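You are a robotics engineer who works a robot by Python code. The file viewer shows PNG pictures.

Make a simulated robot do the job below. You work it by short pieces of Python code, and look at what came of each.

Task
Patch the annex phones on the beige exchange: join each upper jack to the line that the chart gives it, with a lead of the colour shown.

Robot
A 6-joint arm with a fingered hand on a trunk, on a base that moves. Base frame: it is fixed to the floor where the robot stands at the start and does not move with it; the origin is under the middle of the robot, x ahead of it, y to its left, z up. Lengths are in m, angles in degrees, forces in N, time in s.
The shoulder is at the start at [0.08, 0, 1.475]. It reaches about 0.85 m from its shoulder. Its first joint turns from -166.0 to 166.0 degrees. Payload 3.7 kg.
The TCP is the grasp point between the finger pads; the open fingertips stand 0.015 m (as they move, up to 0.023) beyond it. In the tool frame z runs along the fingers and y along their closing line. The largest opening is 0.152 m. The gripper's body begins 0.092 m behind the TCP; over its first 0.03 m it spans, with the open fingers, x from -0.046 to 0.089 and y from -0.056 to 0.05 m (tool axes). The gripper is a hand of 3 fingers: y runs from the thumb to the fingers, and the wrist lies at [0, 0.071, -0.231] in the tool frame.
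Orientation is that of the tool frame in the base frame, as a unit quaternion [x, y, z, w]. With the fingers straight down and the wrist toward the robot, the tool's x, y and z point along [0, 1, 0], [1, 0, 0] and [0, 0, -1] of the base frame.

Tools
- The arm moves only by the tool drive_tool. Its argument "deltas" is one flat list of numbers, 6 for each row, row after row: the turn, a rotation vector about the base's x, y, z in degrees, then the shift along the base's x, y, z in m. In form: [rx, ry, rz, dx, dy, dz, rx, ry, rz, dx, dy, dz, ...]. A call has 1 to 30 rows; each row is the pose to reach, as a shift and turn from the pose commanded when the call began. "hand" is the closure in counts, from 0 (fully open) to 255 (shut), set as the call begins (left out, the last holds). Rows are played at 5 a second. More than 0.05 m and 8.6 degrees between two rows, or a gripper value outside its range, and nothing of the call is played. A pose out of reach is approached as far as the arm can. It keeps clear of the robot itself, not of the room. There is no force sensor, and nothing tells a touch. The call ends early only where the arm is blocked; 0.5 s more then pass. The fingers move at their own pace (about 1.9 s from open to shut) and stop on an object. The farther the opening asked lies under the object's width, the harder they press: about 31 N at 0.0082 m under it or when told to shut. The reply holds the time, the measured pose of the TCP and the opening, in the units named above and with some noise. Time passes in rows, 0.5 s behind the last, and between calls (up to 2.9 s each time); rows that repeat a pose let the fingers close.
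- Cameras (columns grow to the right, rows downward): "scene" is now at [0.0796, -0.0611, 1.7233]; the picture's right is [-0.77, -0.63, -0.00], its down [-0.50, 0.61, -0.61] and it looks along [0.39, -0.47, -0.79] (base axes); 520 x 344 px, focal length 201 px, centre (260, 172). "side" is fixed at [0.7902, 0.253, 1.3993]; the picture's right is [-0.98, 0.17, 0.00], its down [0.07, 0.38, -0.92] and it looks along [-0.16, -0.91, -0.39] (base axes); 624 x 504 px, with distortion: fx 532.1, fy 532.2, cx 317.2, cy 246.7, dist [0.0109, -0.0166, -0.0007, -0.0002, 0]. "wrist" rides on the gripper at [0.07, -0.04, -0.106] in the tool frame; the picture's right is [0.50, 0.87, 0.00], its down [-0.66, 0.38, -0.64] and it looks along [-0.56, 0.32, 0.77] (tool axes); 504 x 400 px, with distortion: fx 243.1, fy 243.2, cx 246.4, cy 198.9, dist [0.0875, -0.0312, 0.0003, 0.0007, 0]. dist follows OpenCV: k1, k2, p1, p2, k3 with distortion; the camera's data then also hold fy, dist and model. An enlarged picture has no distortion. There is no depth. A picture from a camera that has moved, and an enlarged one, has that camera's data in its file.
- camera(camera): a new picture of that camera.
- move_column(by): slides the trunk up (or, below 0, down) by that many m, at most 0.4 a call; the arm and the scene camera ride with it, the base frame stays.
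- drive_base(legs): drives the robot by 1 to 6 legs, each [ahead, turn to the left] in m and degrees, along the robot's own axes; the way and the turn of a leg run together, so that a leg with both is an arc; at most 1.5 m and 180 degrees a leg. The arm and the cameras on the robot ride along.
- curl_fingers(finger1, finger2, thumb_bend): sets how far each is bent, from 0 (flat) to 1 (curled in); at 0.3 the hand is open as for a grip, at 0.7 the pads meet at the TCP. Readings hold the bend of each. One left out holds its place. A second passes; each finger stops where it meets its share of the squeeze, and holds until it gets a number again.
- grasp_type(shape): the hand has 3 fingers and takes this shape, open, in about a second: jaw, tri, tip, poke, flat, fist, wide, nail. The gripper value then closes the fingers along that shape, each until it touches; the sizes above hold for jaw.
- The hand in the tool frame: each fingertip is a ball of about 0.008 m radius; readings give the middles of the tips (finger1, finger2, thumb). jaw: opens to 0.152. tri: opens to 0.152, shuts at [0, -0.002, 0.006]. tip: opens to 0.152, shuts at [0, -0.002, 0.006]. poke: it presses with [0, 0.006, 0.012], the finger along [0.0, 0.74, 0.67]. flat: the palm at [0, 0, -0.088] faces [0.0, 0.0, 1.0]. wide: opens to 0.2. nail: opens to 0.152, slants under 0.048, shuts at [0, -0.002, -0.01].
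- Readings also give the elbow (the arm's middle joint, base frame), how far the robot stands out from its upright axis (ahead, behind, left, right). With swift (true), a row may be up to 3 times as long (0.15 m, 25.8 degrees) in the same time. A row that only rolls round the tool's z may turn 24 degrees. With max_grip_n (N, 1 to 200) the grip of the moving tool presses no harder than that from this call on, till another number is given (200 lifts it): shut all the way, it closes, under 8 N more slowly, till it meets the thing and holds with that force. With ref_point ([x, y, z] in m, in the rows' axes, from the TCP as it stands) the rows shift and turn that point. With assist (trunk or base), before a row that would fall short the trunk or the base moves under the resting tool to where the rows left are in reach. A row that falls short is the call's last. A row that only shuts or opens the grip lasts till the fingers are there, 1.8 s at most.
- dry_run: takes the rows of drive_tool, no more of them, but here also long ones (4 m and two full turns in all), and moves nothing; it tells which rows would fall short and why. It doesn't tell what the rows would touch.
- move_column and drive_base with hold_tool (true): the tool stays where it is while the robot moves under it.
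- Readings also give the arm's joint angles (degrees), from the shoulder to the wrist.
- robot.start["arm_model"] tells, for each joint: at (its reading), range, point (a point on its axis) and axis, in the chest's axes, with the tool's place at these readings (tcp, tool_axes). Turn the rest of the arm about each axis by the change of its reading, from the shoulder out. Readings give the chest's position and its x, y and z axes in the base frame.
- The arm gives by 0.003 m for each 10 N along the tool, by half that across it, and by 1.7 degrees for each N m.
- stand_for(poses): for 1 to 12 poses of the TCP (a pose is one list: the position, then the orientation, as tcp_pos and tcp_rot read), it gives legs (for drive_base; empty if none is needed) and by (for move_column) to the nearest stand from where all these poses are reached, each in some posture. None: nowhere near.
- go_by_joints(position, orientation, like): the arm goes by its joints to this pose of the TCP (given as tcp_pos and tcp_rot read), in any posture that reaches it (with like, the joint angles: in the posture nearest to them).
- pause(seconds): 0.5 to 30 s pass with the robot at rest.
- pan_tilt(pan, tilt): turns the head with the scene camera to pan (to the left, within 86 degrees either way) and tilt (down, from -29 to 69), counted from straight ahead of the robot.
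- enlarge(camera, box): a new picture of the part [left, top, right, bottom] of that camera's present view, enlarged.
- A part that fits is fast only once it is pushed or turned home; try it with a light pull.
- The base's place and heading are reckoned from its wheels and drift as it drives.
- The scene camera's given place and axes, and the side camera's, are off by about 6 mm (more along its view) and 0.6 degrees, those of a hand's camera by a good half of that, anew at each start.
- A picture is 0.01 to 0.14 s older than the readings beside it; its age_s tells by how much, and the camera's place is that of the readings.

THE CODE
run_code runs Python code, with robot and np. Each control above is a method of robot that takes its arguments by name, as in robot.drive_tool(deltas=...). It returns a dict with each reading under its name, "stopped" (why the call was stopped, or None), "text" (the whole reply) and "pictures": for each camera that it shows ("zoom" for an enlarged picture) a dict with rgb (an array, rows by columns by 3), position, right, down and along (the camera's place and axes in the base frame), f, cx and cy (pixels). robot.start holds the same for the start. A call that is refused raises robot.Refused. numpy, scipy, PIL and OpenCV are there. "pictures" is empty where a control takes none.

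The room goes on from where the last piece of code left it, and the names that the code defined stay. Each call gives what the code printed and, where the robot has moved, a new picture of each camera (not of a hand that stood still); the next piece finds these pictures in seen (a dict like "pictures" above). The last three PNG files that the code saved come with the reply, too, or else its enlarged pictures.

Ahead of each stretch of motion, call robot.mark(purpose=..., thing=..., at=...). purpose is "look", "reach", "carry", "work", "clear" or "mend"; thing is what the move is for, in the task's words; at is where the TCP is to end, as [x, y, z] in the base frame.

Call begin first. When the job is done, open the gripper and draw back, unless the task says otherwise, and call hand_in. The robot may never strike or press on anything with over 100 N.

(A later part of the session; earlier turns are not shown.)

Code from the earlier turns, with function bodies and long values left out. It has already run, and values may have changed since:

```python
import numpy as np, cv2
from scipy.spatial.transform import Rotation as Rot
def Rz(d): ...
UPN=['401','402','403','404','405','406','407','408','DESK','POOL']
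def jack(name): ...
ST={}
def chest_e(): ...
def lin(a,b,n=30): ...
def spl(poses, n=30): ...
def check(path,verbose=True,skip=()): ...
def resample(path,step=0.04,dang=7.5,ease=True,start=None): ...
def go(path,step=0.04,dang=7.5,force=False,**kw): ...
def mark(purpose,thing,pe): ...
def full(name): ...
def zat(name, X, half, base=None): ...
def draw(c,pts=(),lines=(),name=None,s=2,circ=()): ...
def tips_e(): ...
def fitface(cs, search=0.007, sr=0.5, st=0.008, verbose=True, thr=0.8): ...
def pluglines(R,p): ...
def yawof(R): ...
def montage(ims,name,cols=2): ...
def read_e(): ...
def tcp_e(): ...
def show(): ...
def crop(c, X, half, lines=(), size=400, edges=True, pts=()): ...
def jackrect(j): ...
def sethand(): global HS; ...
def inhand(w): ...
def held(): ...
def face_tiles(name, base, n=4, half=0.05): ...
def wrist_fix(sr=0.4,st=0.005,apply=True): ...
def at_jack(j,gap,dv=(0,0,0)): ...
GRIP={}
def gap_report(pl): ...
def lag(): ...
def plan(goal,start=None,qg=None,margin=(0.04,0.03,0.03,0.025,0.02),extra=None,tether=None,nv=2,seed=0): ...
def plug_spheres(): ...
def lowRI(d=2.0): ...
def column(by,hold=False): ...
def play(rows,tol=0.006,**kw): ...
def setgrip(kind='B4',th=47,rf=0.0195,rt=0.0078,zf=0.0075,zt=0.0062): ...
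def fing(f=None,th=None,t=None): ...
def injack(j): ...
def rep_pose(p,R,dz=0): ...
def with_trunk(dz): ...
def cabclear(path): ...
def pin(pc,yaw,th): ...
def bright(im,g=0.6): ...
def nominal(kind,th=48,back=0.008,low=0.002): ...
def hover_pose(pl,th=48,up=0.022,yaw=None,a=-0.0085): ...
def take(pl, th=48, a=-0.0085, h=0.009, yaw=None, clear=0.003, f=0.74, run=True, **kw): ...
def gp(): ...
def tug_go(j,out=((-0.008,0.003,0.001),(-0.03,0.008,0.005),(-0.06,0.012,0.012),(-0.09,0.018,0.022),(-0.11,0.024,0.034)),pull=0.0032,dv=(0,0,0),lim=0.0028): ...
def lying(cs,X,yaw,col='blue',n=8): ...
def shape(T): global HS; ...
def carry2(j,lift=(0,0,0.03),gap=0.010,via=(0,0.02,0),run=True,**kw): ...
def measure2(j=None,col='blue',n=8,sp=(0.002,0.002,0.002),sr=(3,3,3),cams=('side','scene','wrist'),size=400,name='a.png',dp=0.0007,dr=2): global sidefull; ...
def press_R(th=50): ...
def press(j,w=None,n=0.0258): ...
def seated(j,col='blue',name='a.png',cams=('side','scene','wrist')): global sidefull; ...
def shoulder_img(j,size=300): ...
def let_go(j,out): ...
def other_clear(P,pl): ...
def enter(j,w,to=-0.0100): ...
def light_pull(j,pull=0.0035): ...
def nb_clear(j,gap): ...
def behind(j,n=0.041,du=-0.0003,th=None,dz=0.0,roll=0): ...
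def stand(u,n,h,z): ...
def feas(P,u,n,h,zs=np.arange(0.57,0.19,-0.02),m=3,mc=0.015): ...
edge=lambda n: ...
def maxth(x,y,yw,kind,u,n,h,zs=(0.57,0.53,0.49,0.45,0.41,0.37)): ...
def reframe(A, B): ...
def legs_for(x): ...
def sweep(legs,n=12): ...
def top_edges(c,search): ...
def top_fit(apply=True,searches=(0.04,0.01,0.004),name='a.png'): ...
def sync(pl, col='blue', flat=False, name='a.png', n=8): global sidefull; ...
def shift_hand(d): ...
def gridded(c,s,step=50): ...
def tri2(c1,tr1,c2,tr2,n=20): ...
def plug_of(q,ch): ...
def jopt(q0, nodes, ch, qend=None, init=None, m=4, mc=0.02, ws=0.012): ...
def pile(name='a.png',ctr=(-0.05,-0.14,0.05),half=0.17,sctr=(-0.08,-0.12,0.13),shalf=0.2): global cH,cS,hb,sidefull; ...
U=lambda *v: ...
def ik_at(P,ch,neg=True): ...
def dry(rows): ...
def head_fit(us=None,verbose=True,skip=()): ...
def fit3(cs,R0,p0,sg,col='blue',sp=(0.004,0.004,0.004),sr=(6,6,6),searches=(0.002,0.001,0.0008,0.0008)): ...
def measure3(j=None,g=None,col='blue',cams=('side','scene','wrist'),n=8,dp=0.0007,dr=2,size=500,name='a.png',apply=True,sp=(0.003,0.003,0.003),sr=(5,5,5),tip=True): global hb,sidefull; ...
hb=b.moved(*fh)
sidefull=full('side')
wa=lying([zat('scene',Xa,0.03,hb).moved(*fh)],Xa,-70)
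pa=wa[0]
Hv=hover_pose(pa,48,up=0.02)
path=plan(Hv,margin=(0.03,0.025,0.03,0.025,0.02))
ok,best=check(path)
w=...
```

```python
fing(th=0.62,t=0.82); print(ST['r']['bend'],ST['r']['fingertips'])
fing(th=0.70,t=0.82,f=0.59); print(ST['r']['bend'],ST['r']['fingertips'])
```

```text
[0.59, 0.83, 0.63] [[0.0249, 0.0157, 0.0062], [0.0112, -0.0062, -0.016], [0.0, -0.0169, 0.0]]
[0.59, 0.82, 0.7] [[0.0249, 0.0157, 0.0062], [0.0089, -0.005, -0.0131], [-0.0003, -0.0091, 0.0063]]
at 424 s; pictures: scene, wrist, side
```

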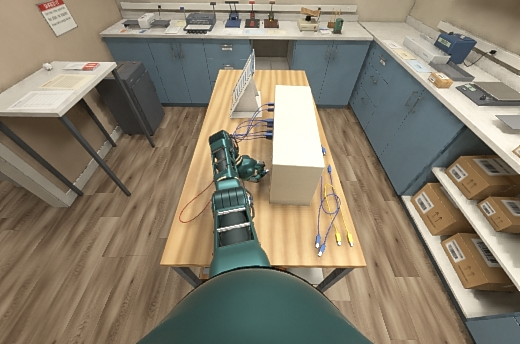

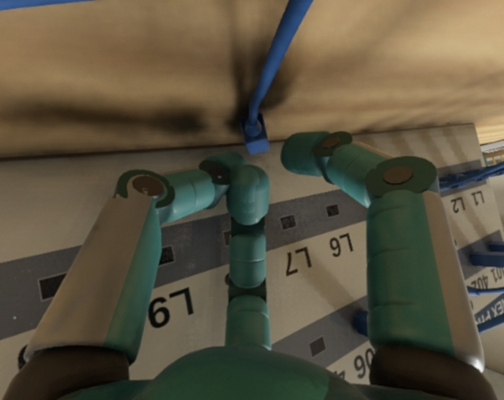

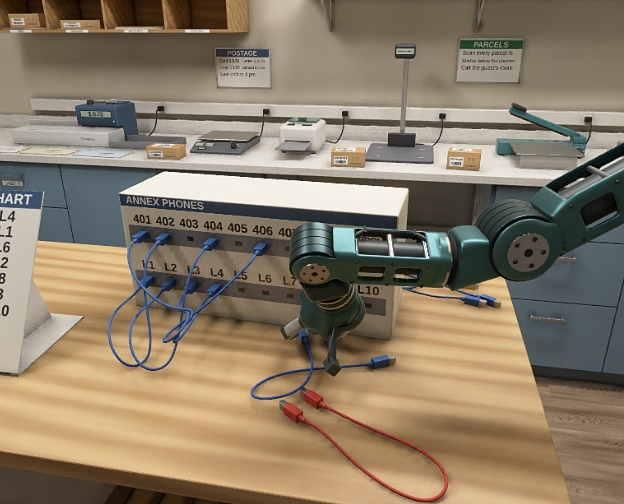

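```python
def take2(pl,th=48,a=-0.007,h=0.008,yaw=None,t=None,**kw):
    rows=take(pl,th=th,a=a,h=h,yaw=yaw,run=False); play(rows,**kw); lag(); gap_report(pl)
    fing(f=0.74,th=0.70,t=t); T=np.array(ST['r']['fingertips']); print('bend',ST['r']['bend'],T.tolist(),'tips apart',round(1e3*np.linalg.norm(T[GRIP['l']]-T[GRIP['r']]),1))
    R,p=pl; Rp=Rz(yawof(R)); mid=tips_e()[[GRIP['l'],GRIP['r']]].mean(0); inhand((R,p+Rp[:,1]*((mid-p)@Rp[:,1])))
pl=(Rz(yawof(w[0])),w[1].copy()); pl[1][2]=0.0066
take2(pl,th=48,a=-0.007,h=0.0078,t=1.0)
ST['tealok']=True; w=measure3(None,size=450,dr=3,n=10); print(w[1],Rot.from_matrix(held()[0].T@w[0]).as_rotvec(degrees=True).round(1))
```

```text
ok qmin [ -13.   51.   37.  -26. -112.   31.] qmax [ -12.   53.   43.  -25. -108.   33.] end [ -12.   53.   37.  -25. -108.   33.] jump 2.1 {'table': -2, 'exch': 17, 'chart': 389, 'plugs': 101}
lag mm [-0.9  0.8 -1.2] rot [ 0.1  0.2 -0.2] tips [[0.0243, 0.0132, 0.0069], [0.0089, -0.005, -0.0131], [-0.0003, -0.0091, 0.0063]]
balls (a,t,height) mm  left [-9.4 18.1  6.4] right [ -7.  -15.    7.3] tucked [-24.3  -6.7  17.7]
bend [0.62, 1.0, 0.7] [[0.019, 0.0115, 0.0075], [0.0188, -0.0113, -0.0468], [-0.0003, -0.004, 0.0018]] tips apart 25.4
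score 67.1 n [19, 36, 42] med 0.57 offsets [[0.4, 0.1, 0.1], [-1.2, -0.2, -1.0], [-1.2, -0.1, 1.0]]
   pinch in plug [[-9.4, 11.0, 3.8], [-11.5, -14.3, 2.3]]
[0.1503 0.0298 0.0079] [-15.5  -3.1   2.5]
at 427 s; pictures: scene, wrist, side, a.png
```

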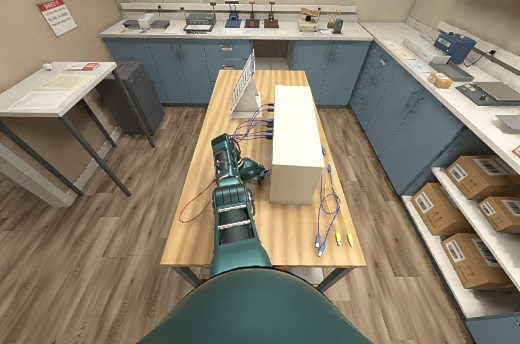

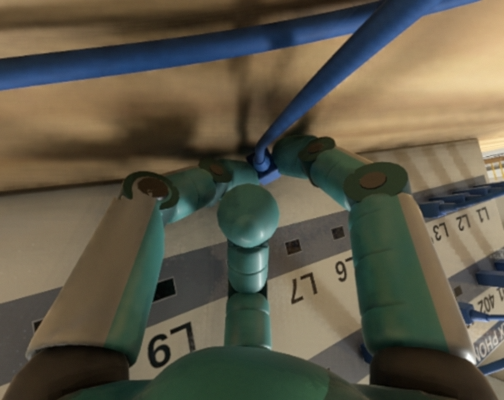

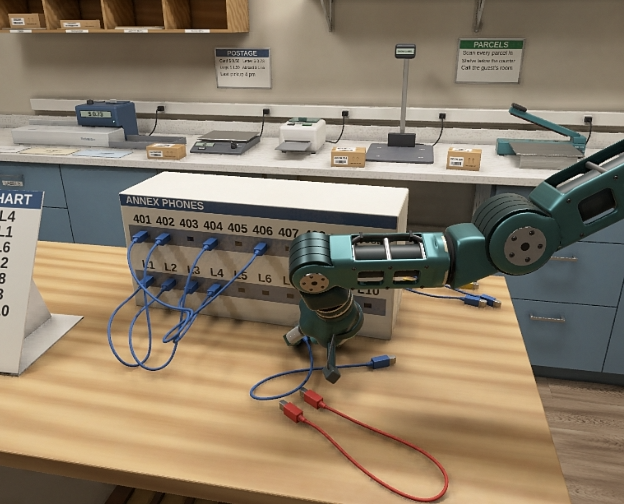

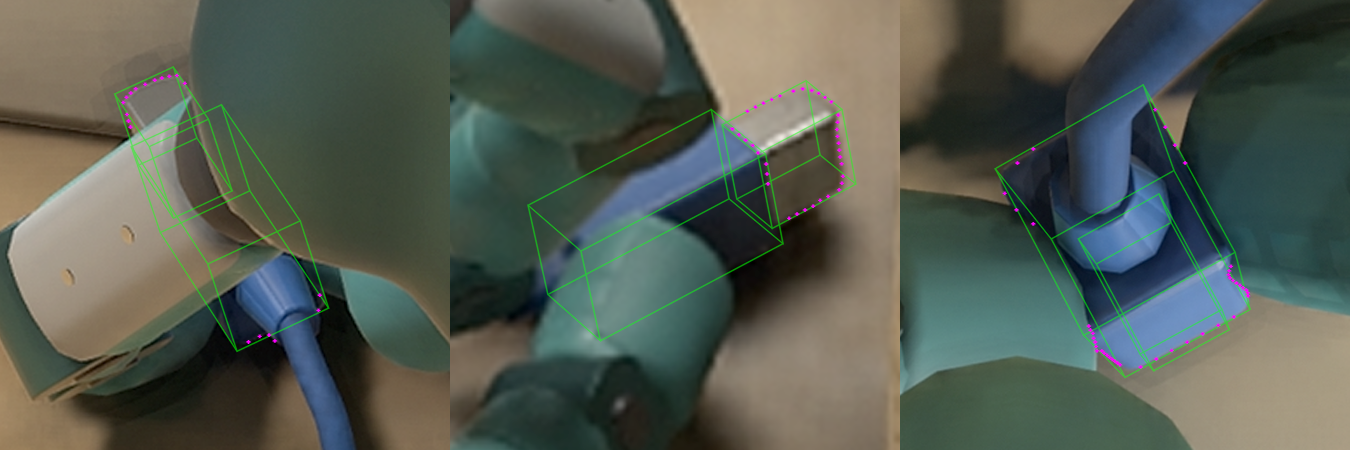

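```python
fing(f=0.59,th=0.62)
p,R=tcp_e(); play([(p+[0,0.001,0.010],R),(p+[0,0.002,0.02],R)])
fing(t=0.64,th=0.62,f=0.59); print(ST['r']['bend'],ST['r']['fingertips'])
fing(th=0.70,t=0.64,f=0.59); print(ST['r']['bend'],ST['r']['fingertips'])
ST['tealok']=False; wrist_fix()
w=measure3(None,pl,size=450,sp=(0.003,0.003,0.001),sr=(1,1,3)); print(w[1],yawof(w[0]))
```

```text
[0.59, 0.73, 0.62] [[0.0249, 0.0156, 0.0061], [-0.0084, 0.0034, -0.0047], [0.0004, -0.0173, 0.0004]]
[0.59, 0.64, 0.7] [[0.0249, 0.0156, 0.0061], [-0.0157, 0.0092, 0.007], [-0.0003, -0.0087, 0.0064]]
face: n 15 inl 14 med 0.98 rot [ 0.14  0.27 -0.12] shift mm [ 0.73  1.39 -0.07]
score 111.2 n [44, 32, 66] med 0.59 offsets [[0.1, -0.1, 0.2], [-1.0, 1.1, -0.8], [1.0, -1.0, 0.3]]
   pinch in plug [[-12.1, 21.2, 21.4], [-8.7, -13.6, 21.2]]
[0.1484 0.0308 0.0063] -57.48458850150411
at 431 s; pictures: scene, wrist, side, a.png
```

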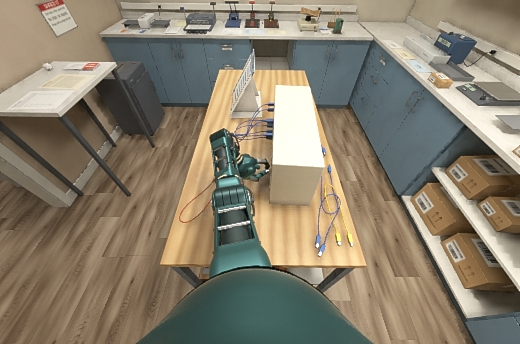

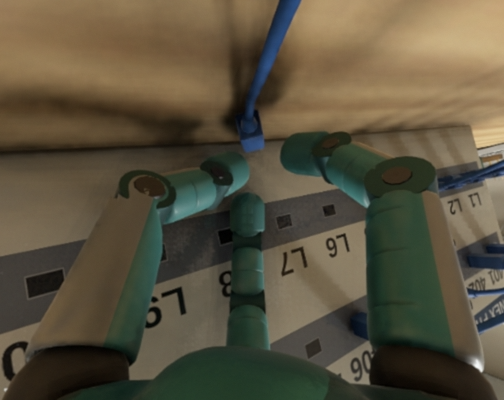

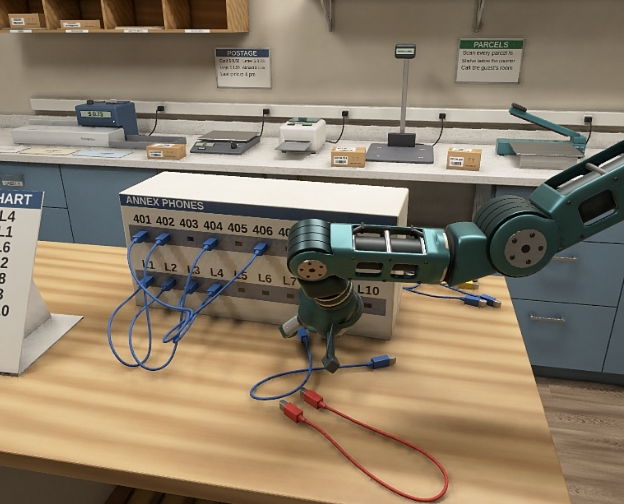

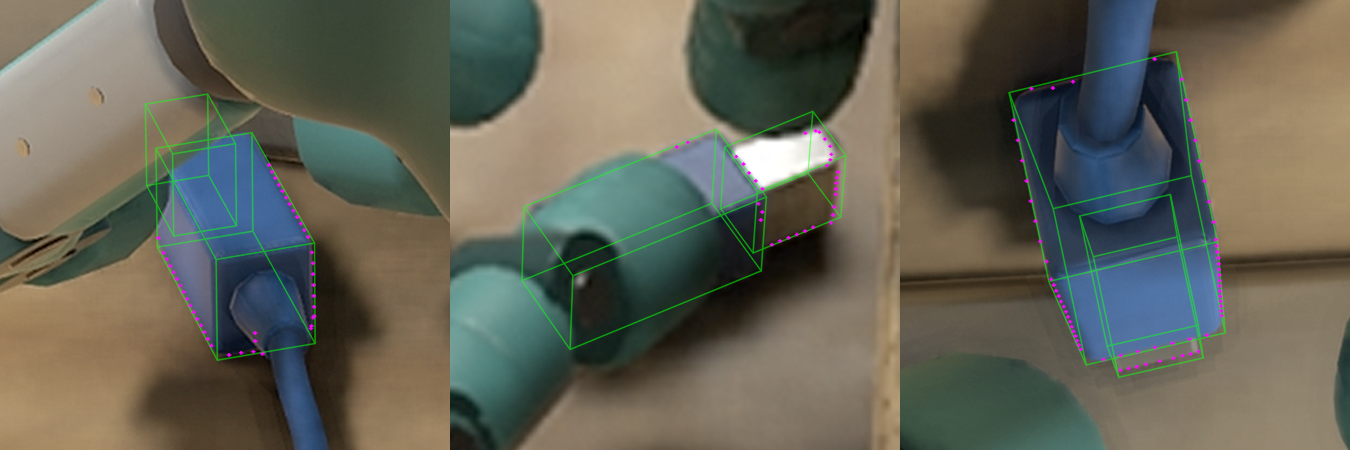

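```python
pl=(Rz(yawof(w[0])),w[1].copy()); pl[1][2]=0.0066
take2(pl,th=49,a=-0.0075,h=0.008,t=0.64)
ST['tealok']=True; w=measure3(None,size=450,dr=3,n=10); print(w[1],Rot.from_matrix(held()[0].T@w[0]).as_rotvec(degrees=True).round(1))
inhand(w); r0=ST['r']; ST['r']=with_trunk(0.36-chest_e()[1][2])
for gap,dv in [(0.022,(-0.075,0,0.008)),(0.005,(0,0,0)),(-0.007,(0,0,0))]:
    print(gap,dv,rep_pose(*at_jack('L5',gap,dv)))
ST['r']=r0
```

```text
ok qmin [ -13.   52.   32.  -26. -112.   32.] qmax [ -13.   54.   41.  -25. -106.   36.] end [ -13.   54.   32.  -25. -106.   36.] jump 2.6 {'table': -1, 'exch': 6, 'chart': 388, 'plugs': 93}
lag mm [-1.6  2.2 -1.2] rot [ 0.3 -0.3  0.5] tips [[0.0261, 0.0148, 0.0059], [-0.0157, 0.0092, 0.007], [-0.0003, -0.0087, 0.0064]]
balls (a,t,height) mm  left [-10.8  20.5   7.1] right [ -7.3 -14.7   7.6] tucked [  8.5 -12.4  25. ]
bend [0.62, 0.64, 0.69] [[0.0192, 0.0112, 0.0092], [-0.0157, 0.0092, 0.007], [-0.0006, -0.008, 0.005]] tips apart 27.9
score 61.1 n [4, 26, 48] med 0.31 offsets [[0.3, -0.1, 0.3], [-1.2, 0.3, -1.1], [0.3, 0.4, -0.1]]
   pinch in plug [[-9.7, 14.4, 0.8], [-9.9, -13.4, 3.3]]
[0.1489 0.0282 0.0052] [-0.1 -0.3 -2.5]
0.022 (-0.075, 0, 0.008) ('OK', [-19, 32, 67, 128, 54, -75], [13, 34, 360, 60, 55])
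0.005 (0, 0, 0) ('OK', [-15, 53, 24, 112, 38, -52], [5, 17, 286, 32, 11])
-0.007 (0, 0, 0) ('OK', [-13, 50, 30, 116, 39, -57], [5, 5, 287, 31, 16])
at 435 s; pictures: scene, wrist, side, a.png
```

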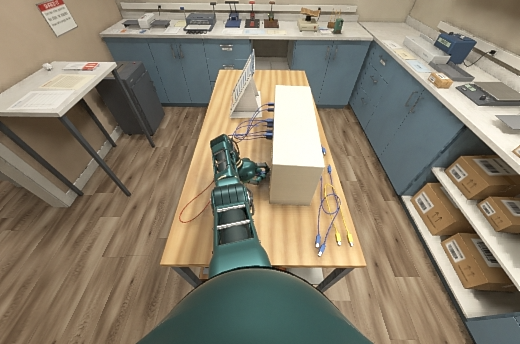

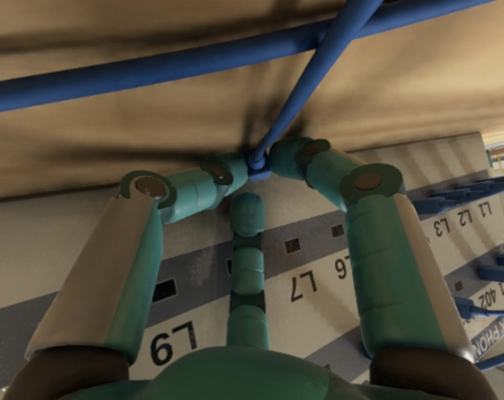

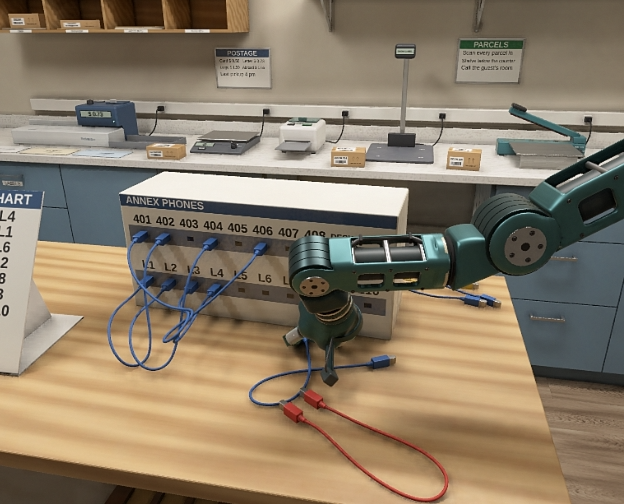

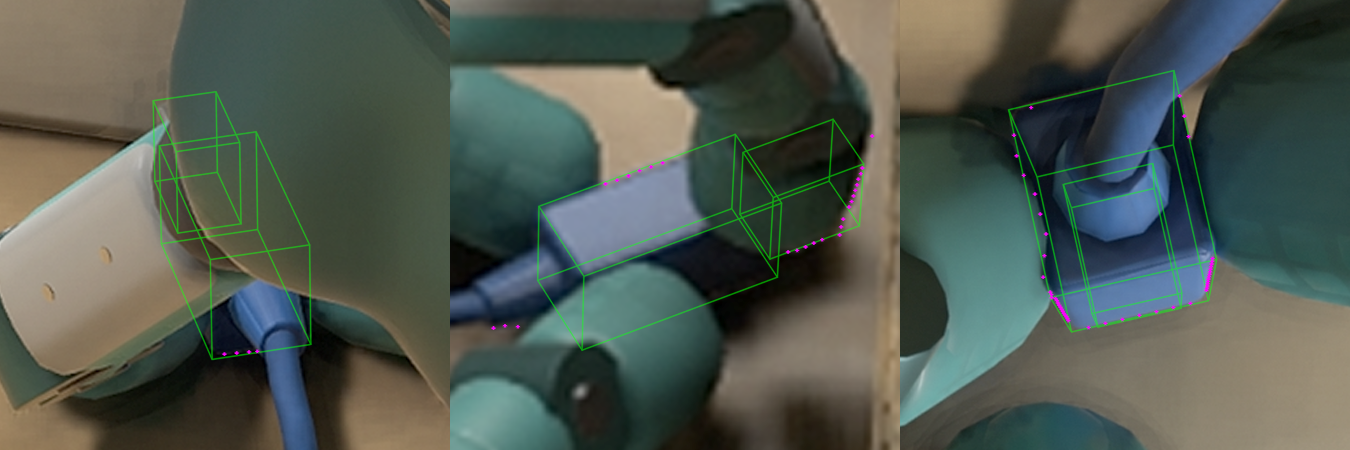

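```python
p,R=tcp_e(); play([(p+[0,0,0.003],R)]); print(ST['r']['fingertips'])
fing(f=0.74,th=0.70,t=0.64); T=np.array(ST['r']['fingertips']); print('bend',ST['r']['bend'],T.tolist(),'tips apart',round(1e3*np.linalg.norm(T[0]-T[2]),1))
w=measure3(None,size=450,dr=3,n=10,cams=('side','wrist')); print(w[1],Rot.from_matrix(held()[0].T@w[0]).as_rotvec(degrees=True).round(1))
inhand(w); r0=ST['r']; ST['r']=with_trunk(0.36-chest_e()[1][2])
for gap,dv in [(0.022,(-0.075,0,0.008)),(0.005,(0,0,0)),(-0.007,(0,0,0))]:
    print(gap,dv,rep_pose(*at_jack('L5',gap,dv)))
ST['r']=r0
```

```text
[[0.0192, 0.0112, 0.0092], [-0.0157, 0.0092, 0.007], [-0.0001, -0.0087, 0.006]]
bend [0.64, 0.64, 0.7] [[0.0166, 0.0091, 0.0074], [-0.0157, 0.0092, 0.007], [0.0006, -0.0085, 0.0077]] tips apart 23.8
score 29.3 n [4, 44] med 0.75 offsets [[0.1, -0.0, 0.1], [-1.0, 0.2, -0.5]]
   pinch in plug [[-10.3, 12.7, 1.3], [-9.8, -11.1, 2.3]]
[0.1474 0.0274 0.0079] [ 6.3 -3.6  3.2]
0.022 (-0.075, 0, 0.008) ('OK', [-18, 31, 76, -38, -60, 91], [20, 34, 364, 59, 54])
0.005 (0, 0, 0) ('OK', [-13, 45, 47, 139, 46, -81], [13, 17, 290, 32, 8])
-0.007 (0, 0, 0) ('OK', [-12, 44, 49, 140, 46, -84], [13, 5, 291, 32, 16])
at 436 s; pictures: scene, wrist, side, a.png
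```

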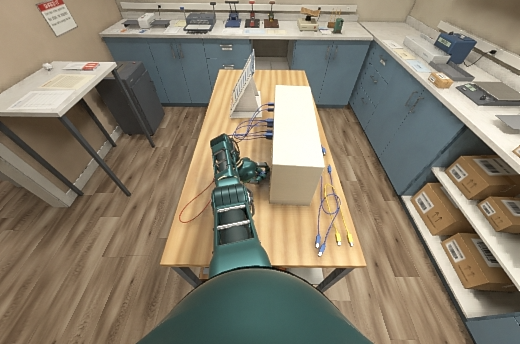

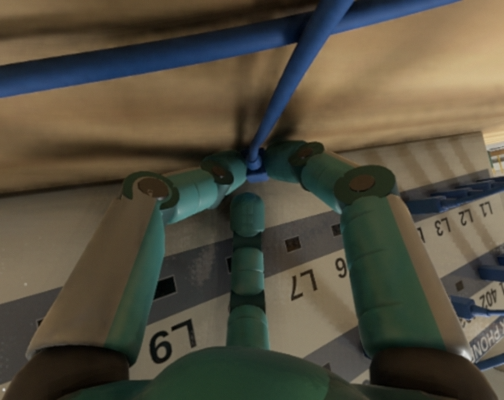

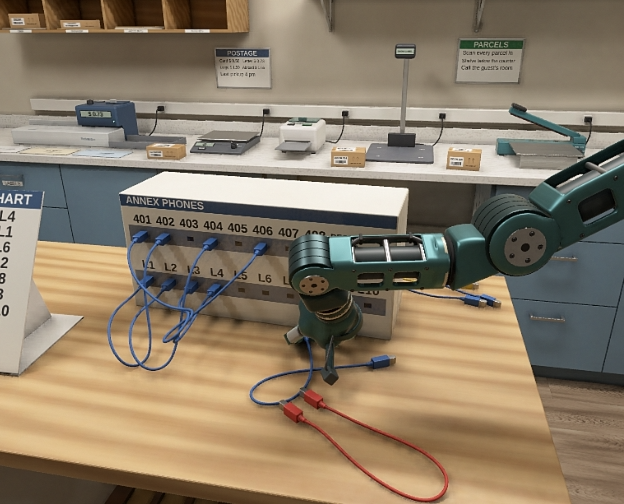

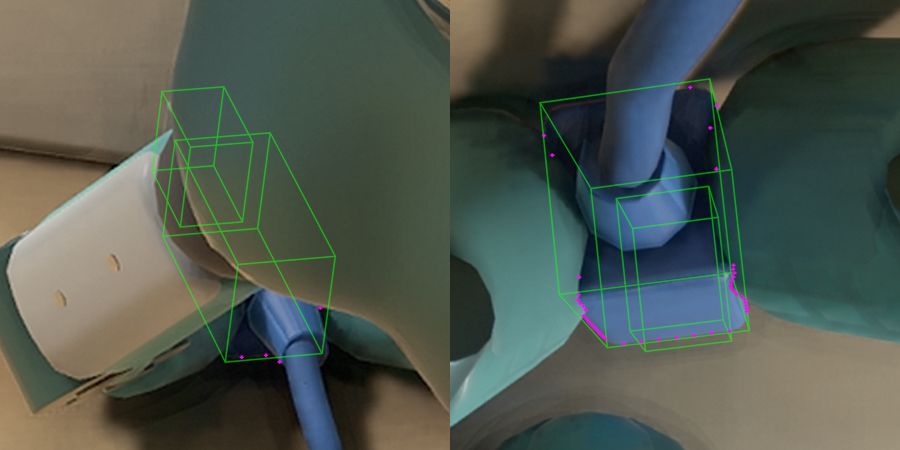

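```python
ST['tealok']=False; inhand(w); sethand()
dz=chest_e()[1][2]-0.38; pre=at_jack('L5',0.02,(-0.08,0,0.008)); hi=(pre[0]+[0,0,dz],pre[1]); print(dz,rep_pose(*hi))
p,R=tcp_e(); up=(p+[0,0.008,0.018],R); print(rep_pose(*up))
path=lin((p,R),up,6)+plan(hi,start=up,extra=plug_spheres(),margin=(0.03,0.022,0.03,0.025,0.02)); ok,best=check(path[5:])
if ok and min(best.values())>0.005:
    mark('carry','blue lead to jack L5',at_jack('L5',-0.0127)[0]); go(path); column(-dz); show()
    wrist_fix(); w=measure3('L5',dr=3,n=10)
```

```text
0.04646306226811259 ('OK', [-18, 29, 74, -39, -58, 94], [67, 32, 372, 30, 27])
('OK', [-14, 54, 38, -25, -111, 34], [19, 16, 397, 92, 101])
plan len 0.12 clear(table,exch,chart,plugs,cables) [ 19.  12. 362.  30.  27.] mid [ 40.  29. 362.  40.  34.] tcp lo [0.14 0.04 0.04] hi [0.18 0.08 0.11]
ok qmin [ -21.   29.   38.  -39. -111.   34.] qmax [-14.  54.  74. -25. -58.  94.] end [-18.  29.  74. -39. -58.  94.] jump 3.2 {'table': 19, 'exch': 16, 'chart': 362, 'plugs': 30}
ok qmin [ -21.   29.   35.  -39. -111.   34.] qmax [-13.  54.  74. -25. -58.  94.] end [-18.  29.  74. -39. -58.  94.] jump 1.5 {'table': 4, 'exch': 9, 'chart': 362, 'plugs': 30}
t 440.6 cmd [0.179  0.0573 0.0658] read-cmd mm [0.2 0.7 1. ] 0.6 q [-18.   29.2  73.8 -39.3 -57.1  94. ] bend [0.64, 0.64, 0.7] tips [[0.0166, 0.0091, 0.0074], [-0.0157, 0.0092, 0.007], [0.0002, -0.0082, 0.0073]]
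face: n 9 inl 9 med 0.4 rot [-0.27 -0.22  0.3 ] shift mm [0.57 0.56 1.  ]
score 80.8 n [10, 65, 22] med 0.41 offsets [[0.2, -0.0, 0.2], [-0.8, 0.6, -0.8], [0.3, -1.0, 0.3]]
   tip-jack [-78.22  19.66  10.62] angles [-2.7  0.7  0.3]
   pinch in plug [[-10.2, 12.2, 1.7], [-9.8, -11.6, 2.1]]
at 441 s; pictures: scene, wrist, side, a.png
```

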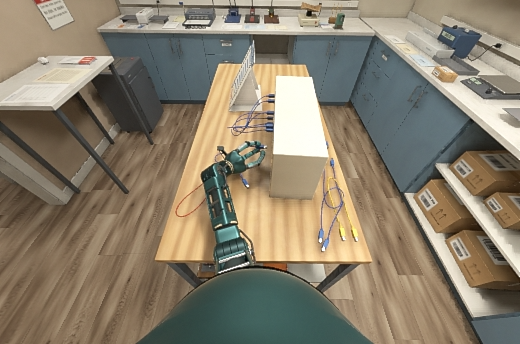

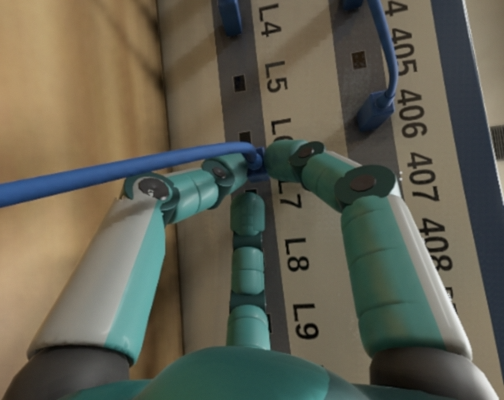

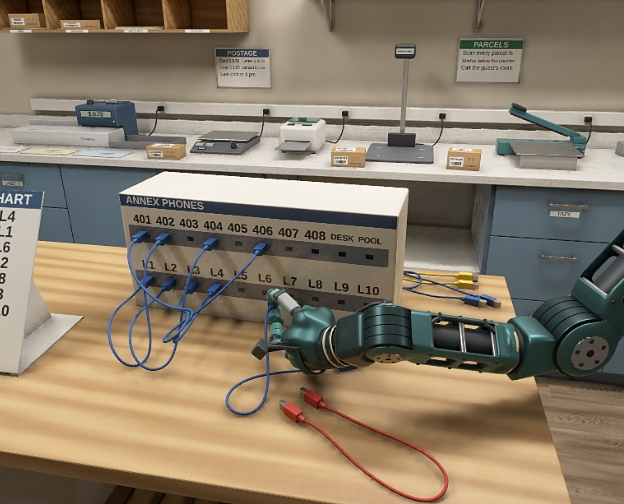

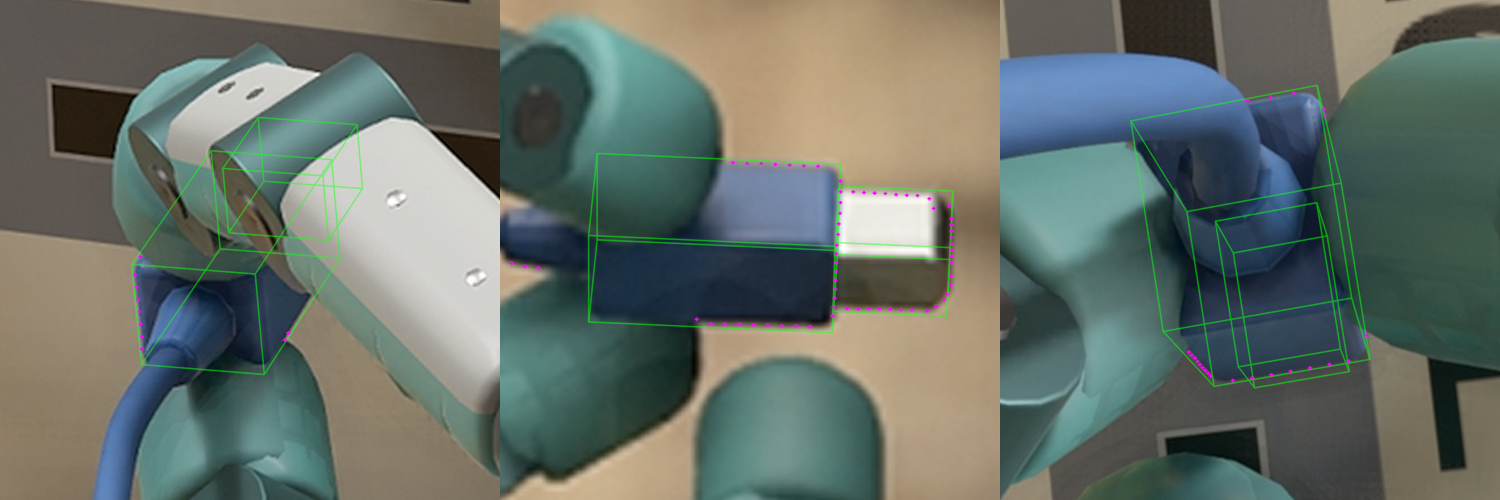

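```python
HOFF=np.array([-0.0008,0.0005,-0.0008])
_hf=head_fit
def head_fit(us=None,verbose=True,skip=()):
    b,fh=_hf(verbose=verbose,skip=skip); return b,(fh[0],fh[1]+HOFF)
inhand(w); ST['RI']=lowRI(1)
path=spl([at_jack('L5',0.013,(-0.035,0,0.002)),at_jack('L5',0.005)]); ok,best=check(path); cabclear(path)
print(rep_pose(*at_jack('L5',-0.01)))
if ok and min(best.values())>0.004:
    play(resample(path,0.02,5)); show(); wrist_fix(); w=measure3('L5',dr=2,n=8)
```

```text
ok qmin [-18.  29.  36. -51. -57.  94.] qmax [-13.  47.  73. -39. -38. 112.] end [-13.  47.  36. -51. -38. 112.] jump 1.0 {'table': 13, 'exch': 17, 'chart': 289, 'plugs': 32}
clear(table,exch,chart,plugs,cables) [ 13.  17. 289.  32.   9.]
('OK', [-12, 45, 40, 132, 38, -72], [13, 2, 290, 32, 19])
t 442.4 cmd [0.2596 0.0425 0.0574] read-cmd mm [-0.9  0.7 -2.6] 0.1 q [-13.5  46.5  36.9 -50.8 -38.3 111.7] bend [0.64, 0.64, 0.7] tips [[0.0166, 0.0091, 0.0074], [-0.0157, 0.0092, 0.007], [0.0002, -0.0082, 0.0073]]
face: n 11 inl 9 med 0.45 rot [-1.28  0.07  0.09] shift mm [-1.75  0.51 -5.57]
score 74.6 n [9, 64, 11] med 0.44 offsets [[-0.0, 0.1, -0.2], [0.1, -0.3, 0.3], [-0.0, 0.0, 0.9]]
   tip-jack [-1.27  4.51 -1.1 ] angles [-0.3  0.   1. ]
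   pinch in plug [[-11.1, 12.0, 2.0], [-10.6, -11.8, 2.3]]
at 442 s; pictures: scene, wrist, side, a.png
```

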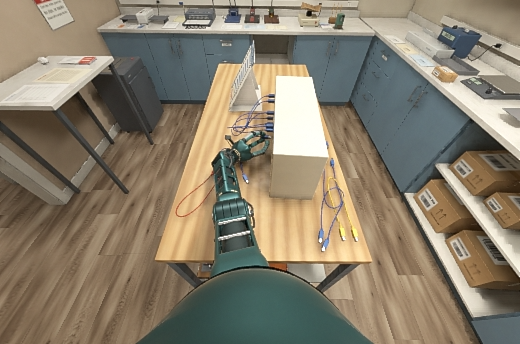

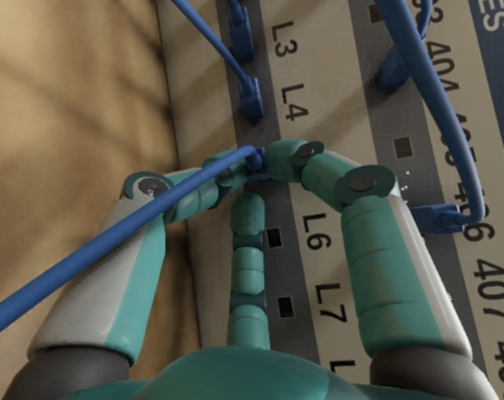

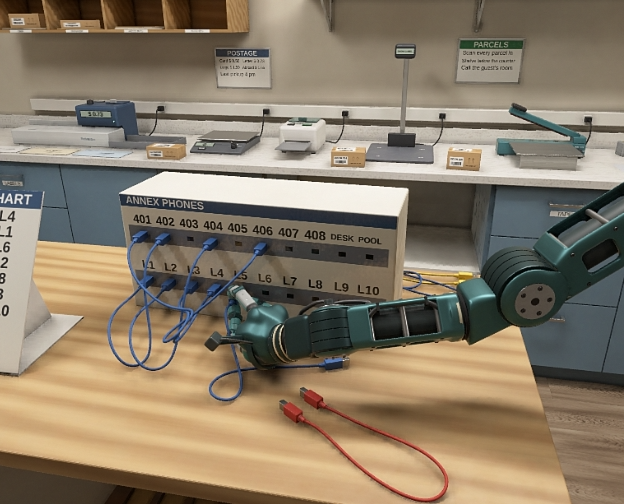

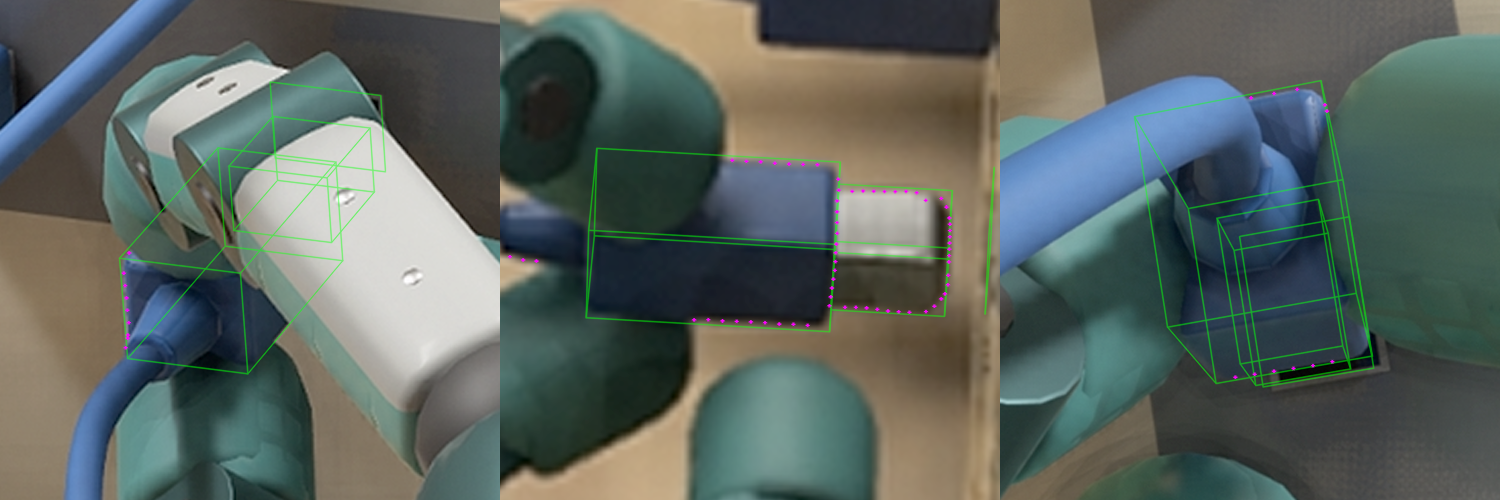

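```python
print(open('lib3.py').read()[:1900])
b=full('wrist'); b.cx+=0.5; b.cy+=0.5
tl=face_tiles('wrist',b,4,0.045); f=fitface(tl,sr=0.4,st=0.005)
for c,m in ST['lastM']:
    cc=c.moved(*f); print(m[0],m[1],((cc.on(*m[2],0,1)-m[1])*1e3).round(2),round(float(m[3]),2),round(m[4]*1e3,2))
ims=[draw(c.moved(*f),lines=sum([jackrect(j) for j in UPN+['L%d'%i for i in range(1,11)]],[]),pts=[m[1] for cc,m in ST['lastM']],s=1.3) for c in tl]
montage(ims,'b.png',cols=2)
```

```text
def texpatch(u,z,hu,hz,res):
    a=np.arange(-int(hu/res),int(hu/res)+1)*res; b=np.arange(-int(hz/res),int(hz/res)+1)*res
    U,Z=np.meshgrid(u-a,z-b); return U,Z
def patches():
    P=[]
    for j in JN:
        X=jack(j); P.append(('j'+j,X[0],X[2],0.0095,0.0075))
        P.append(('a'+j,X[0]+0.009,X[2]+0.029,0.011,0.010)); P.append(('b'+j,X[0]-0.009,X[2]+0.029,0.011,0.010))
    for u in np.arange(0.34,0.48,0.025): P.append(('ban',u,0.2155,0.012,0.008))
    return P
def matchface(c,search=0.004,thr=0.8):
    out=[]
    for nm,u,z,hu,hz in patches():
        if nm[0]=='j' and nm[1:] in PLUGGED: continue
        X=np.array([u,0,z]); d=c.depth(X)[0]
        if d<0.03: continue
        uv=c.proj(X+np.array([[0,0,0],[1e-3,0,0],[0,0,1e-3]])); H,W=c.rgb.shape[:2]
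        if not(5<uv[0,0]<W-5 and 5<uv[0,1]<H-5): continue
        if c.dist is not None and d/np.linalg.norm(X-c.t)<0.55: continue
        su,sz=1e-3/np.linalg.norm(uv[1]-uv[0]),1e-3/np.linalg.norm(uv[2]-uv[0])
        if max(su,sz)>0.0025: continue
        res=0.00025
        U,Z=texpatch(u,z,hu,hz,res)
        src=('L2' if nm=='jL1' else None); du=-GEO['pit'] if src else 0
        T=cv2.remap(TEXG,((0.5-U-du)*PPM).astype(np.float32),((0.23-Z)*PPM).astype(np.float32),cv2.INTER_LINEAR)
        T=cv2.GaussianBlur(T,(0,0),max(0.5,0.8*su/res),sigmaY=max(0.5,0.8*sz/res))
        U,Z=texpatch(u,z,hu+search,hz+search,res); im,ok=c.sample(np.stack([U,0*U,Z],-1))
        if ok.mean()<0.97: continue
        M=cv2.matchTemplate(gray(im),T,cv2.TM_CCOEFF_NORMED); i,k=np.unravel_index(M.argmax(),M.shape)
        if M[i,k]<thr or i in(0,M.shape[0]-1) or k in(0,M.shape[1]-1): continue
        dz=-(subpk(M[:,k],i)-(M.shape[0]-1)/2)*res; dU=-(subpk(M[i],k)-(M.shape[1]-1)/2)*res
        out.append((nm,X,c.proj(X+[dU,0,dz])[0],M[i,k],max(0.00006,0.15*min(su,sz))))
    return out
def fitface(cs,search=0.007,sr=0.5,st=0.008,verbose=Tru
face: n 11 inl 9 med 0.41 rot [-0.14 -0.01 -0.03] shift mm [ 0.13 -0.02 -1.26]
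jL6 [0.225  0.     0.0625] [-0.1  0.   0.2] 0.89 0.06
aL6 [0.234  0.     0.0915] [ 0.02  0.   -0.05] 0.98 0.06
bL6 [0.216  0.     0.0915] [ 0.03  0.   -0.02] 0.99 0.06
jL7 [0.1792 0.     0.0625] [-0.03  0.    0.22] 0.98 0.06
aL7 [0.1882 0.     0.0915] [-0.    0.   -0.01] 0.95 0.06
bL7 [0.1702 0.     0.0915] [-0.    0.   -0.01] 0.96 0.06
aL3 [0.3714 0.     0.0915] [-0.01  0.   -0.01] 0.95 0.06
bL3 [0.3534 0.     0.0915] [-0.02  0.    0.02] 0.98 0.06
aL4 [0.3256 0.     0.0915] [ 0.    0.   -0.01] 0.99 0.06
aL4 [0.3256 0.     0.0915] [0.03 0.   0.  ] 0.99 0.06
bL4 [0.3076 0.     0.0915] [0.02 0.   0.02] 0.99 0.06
at 442 s; pictures: b.png
```

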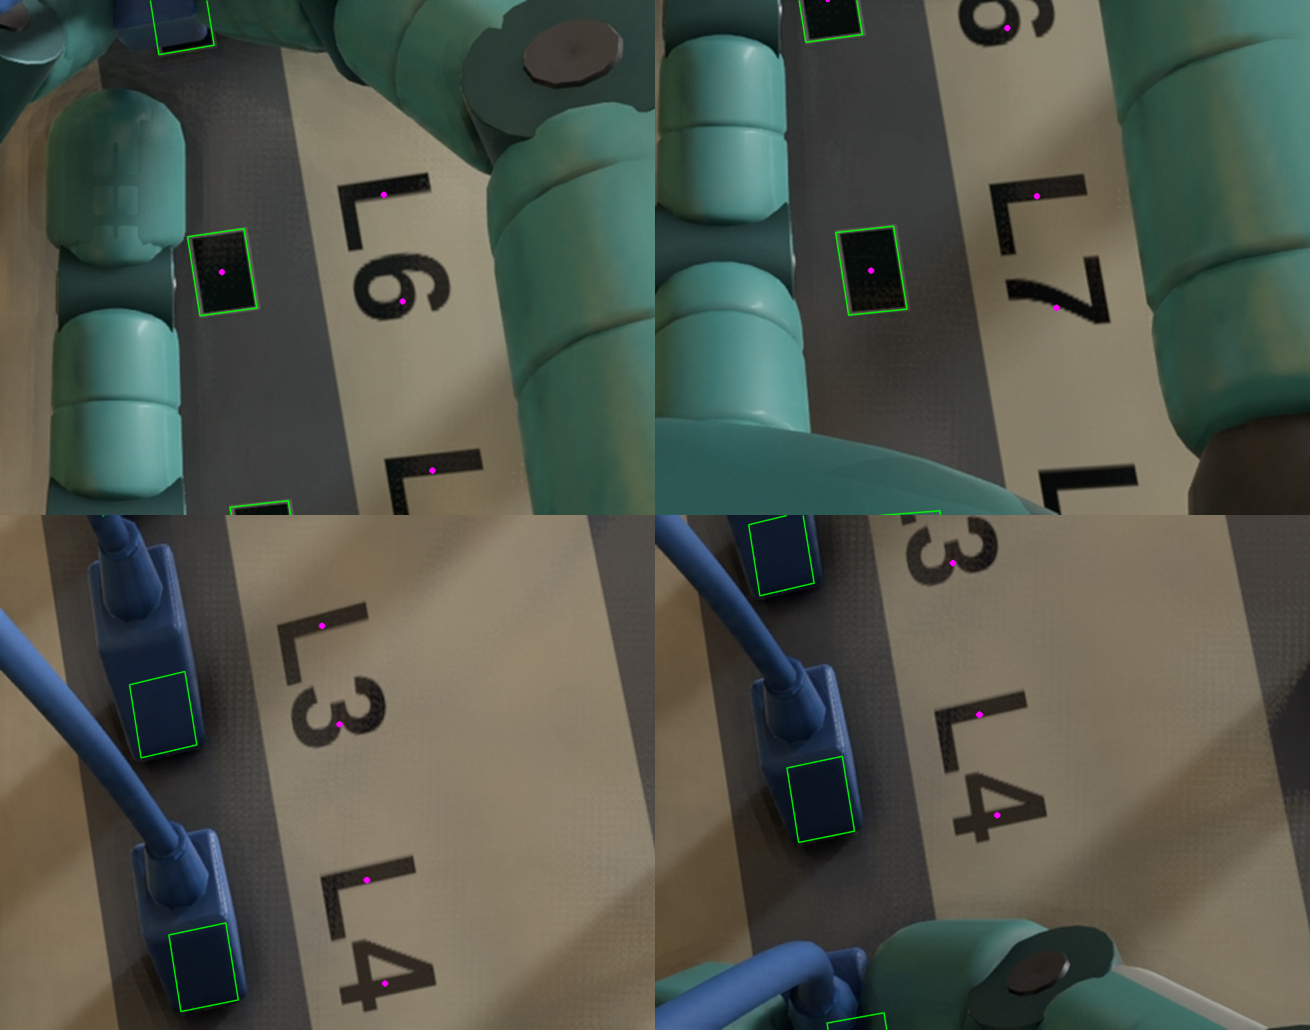

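```python
src=open('lib3.py').read().replace('max(0.00006,0.15*min(su,sz))','max(0.00015,0.15*min(su,sz))'); exec(src[src.index('def matchface'):src.index('def fitface')])
g0=held(); p,R=tcp_e(); ST['cmd']=(p+[0,0,0.002],read_e()[1])
wrist_fix(sr=0.2,st=0.006); show()
w=measure3('L5',dr=1.5,n=10)
```

```text
face: n 11 inl 11 med 0.42 rot [-0.03 -0.07  0.02] shift mm [ 0.06  0.77 -2.08]
t 442.4 cmd [0.2581 0.0435 0.0556] read-cmd mm [ 0.1 -0.3 -0.4] 0.1 q [-13.5  46.5  36.9 -50.8 -38.3 111.7] bend [0.64, 0.64, 0.7] tips [[0.0166, 0.0091, 0.0074], [-0.0157, 0.0092, 0.007], [0.0002, -0.0082, 0.0073]]
score 74.4 n [9, 63, 11] med 0.38 offsets [[-0.0, 0.0, -0.1], [0.1, -0.1, 0.3], [-0.3, -0.3, 0.2]]
   tip-jack [-1.43  4.78 -0.94] angles [ 0.2 -0.1  1.1]
   pinch in plug [[-11.0, 12.1, 1.9], [-10.9, -11.7, 2.5]]
at 442 s; pictures: a.png
```

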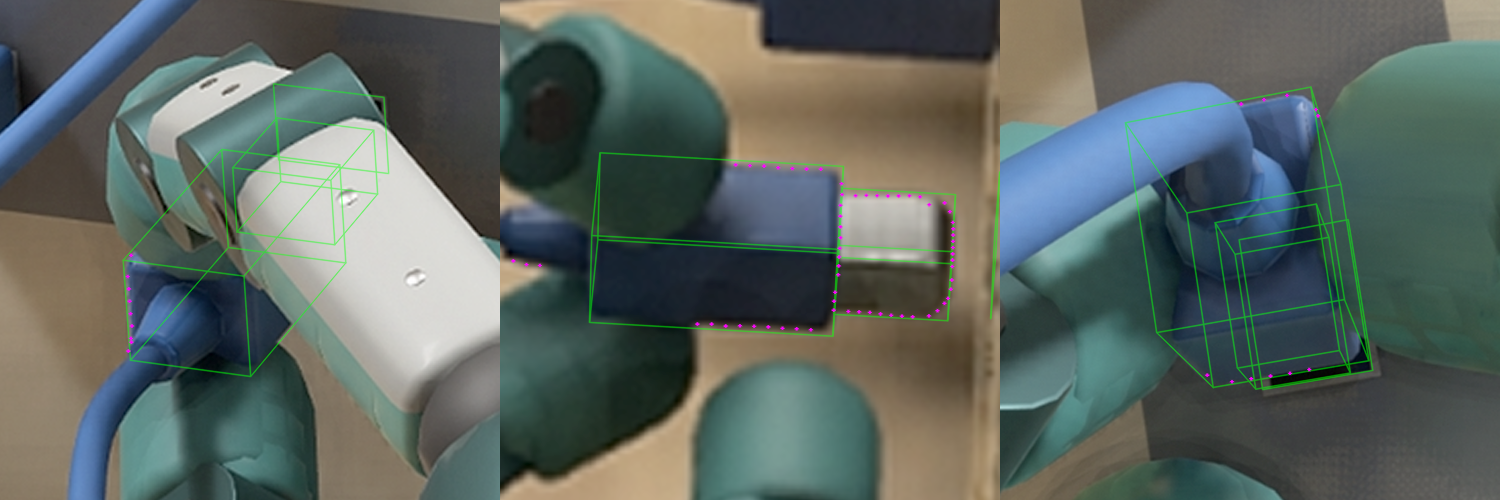

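```python
w=(w[0],w[1]-[0,0,0.0003])
ST['what']='blue lead'
d=enter('L5',w,to=-0.0092)
def sideview(j,name='a.png',size=450):
    global sidefull,hb
    sidefull=full('side'); b,fh=head_fit(verbose=False,skip=(j,)); hb=b.moved(*fh); X=jack(j)+[0,0.016,0]; g=injack(j)
    cs=[zat('side',X,0.03,sidefull),zat('scene',X,0.03,hb).moved(*fh),zat('wrist',X,0.028)]
    montage([bright(crop(c,X,0.028 if c.depth(X)[0]>0.3 else 0.022,pluglines(*g)[:12],size=size,edges=False),0.8) for c in cs],name,cols=3)
sideview('L5')
```

```text
lag mm [-0.4  8.5  1.9] rot [-0.  -0.2  0.5] tips [[0.0166, 0.0091, 0.0074], [-0.0157, 0.0092, 0.007], [0.0002, -0.0082, 0.0073]]
held back mm 8.5
at 444 s; pictures: scene, wrist, side, a.png
```

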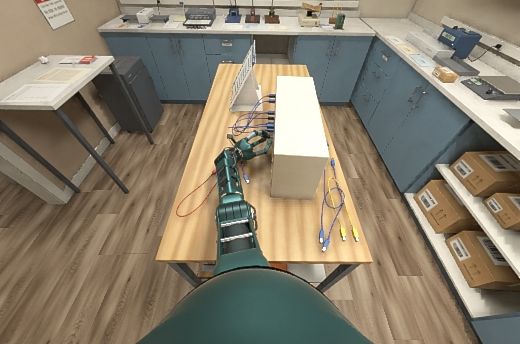

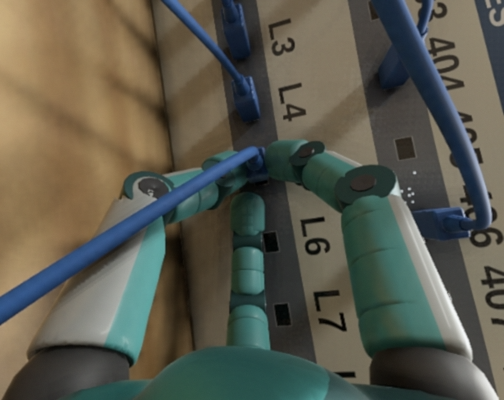

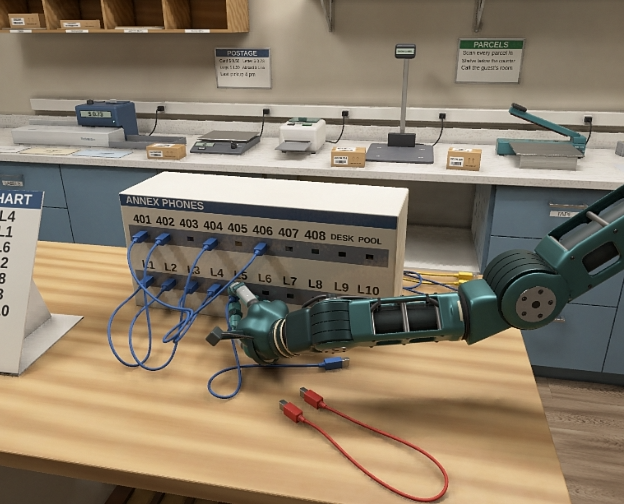

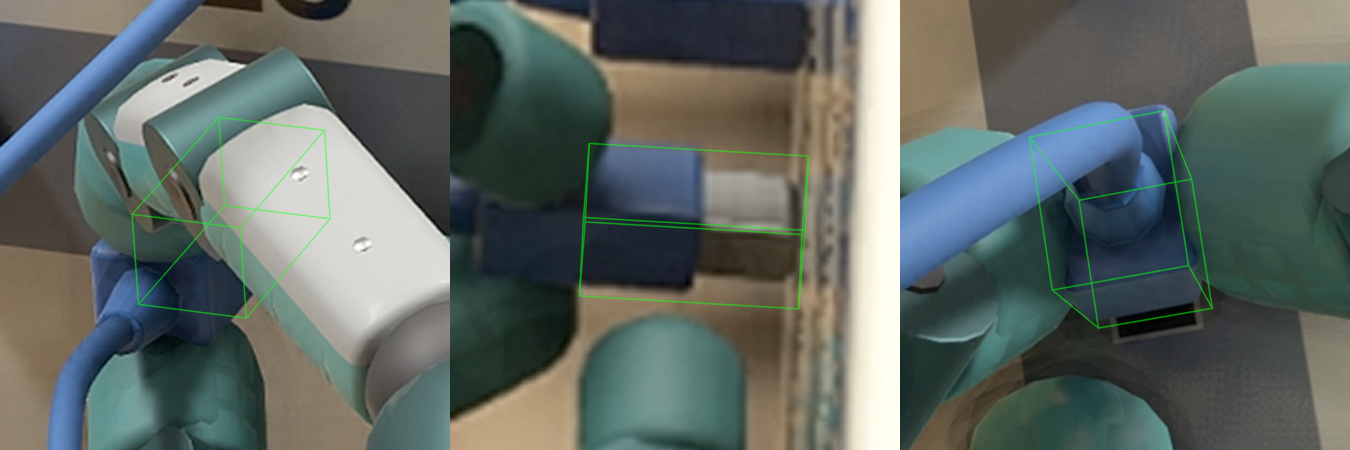

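```python
cmd0=ST['cmd']; tb0=ST['tbe'].copy(); ST['cmd']=read_e()
wrist_fix(sr=0.3,st=0.004); w2=measure3('L5',dr=1.5,n=10,size=560); act=ST['cmd']; print('actual-cmd',((act[0]-cmd0[0])*1e3).round(2),Rot.from_matrix(act[1]@cmd0[1].T).as_rotvec(degrees=True).round(2))
print('in-hand change',((w2[1]-held()[1])*1e3).round(2),Rot.from_matrix(held()[0].T@w2[0]).as_rotvec(degrees=True).round(1))
ST['cmd']=cmd0; ST['tbe']=tb0; show()
```

```text
face: n 8 inl 8 med 0.44 rot [-0.06 -0.02 -0.04] shift mm [ 1.14  0.01 -1.27]
score 78.3 n [9, 66, 14] med 0.37 offsets [[-0.0, 0.0, -0.0], [0.2, 0.0, 0.3], [-0.2, -0.3, -0.1]]
   tip-jack [0.98 0.28 0.02] angles [-1.6  1.6 -1.9]
   pinch in plug [[-10.3, 11.9, 1.9], [-9.4, -12.0, 1.7]]
actual-cmd [0.41 8.19 0.68] [-0.08 -0.19  0.45]
in-hand change [-0.22  1.15  0.18] [-1.7  1.1 -2. ]
t 443.8 cmd [0.2592 0.0293 0.0578] read-cmd mm [-0.4  8.5  1.9] 0.5 q [-12.3  45.1  40.9 -46.3 -38.6 107.1] bend [0.64, 0.64, 0.7] tips [[0.0166, 0.0091, 0.0074], [-0.0157, 0.0092, 0.007], [0.0002, -0.0082, 0.0073]]
at 444 s; pictures: a.png
```

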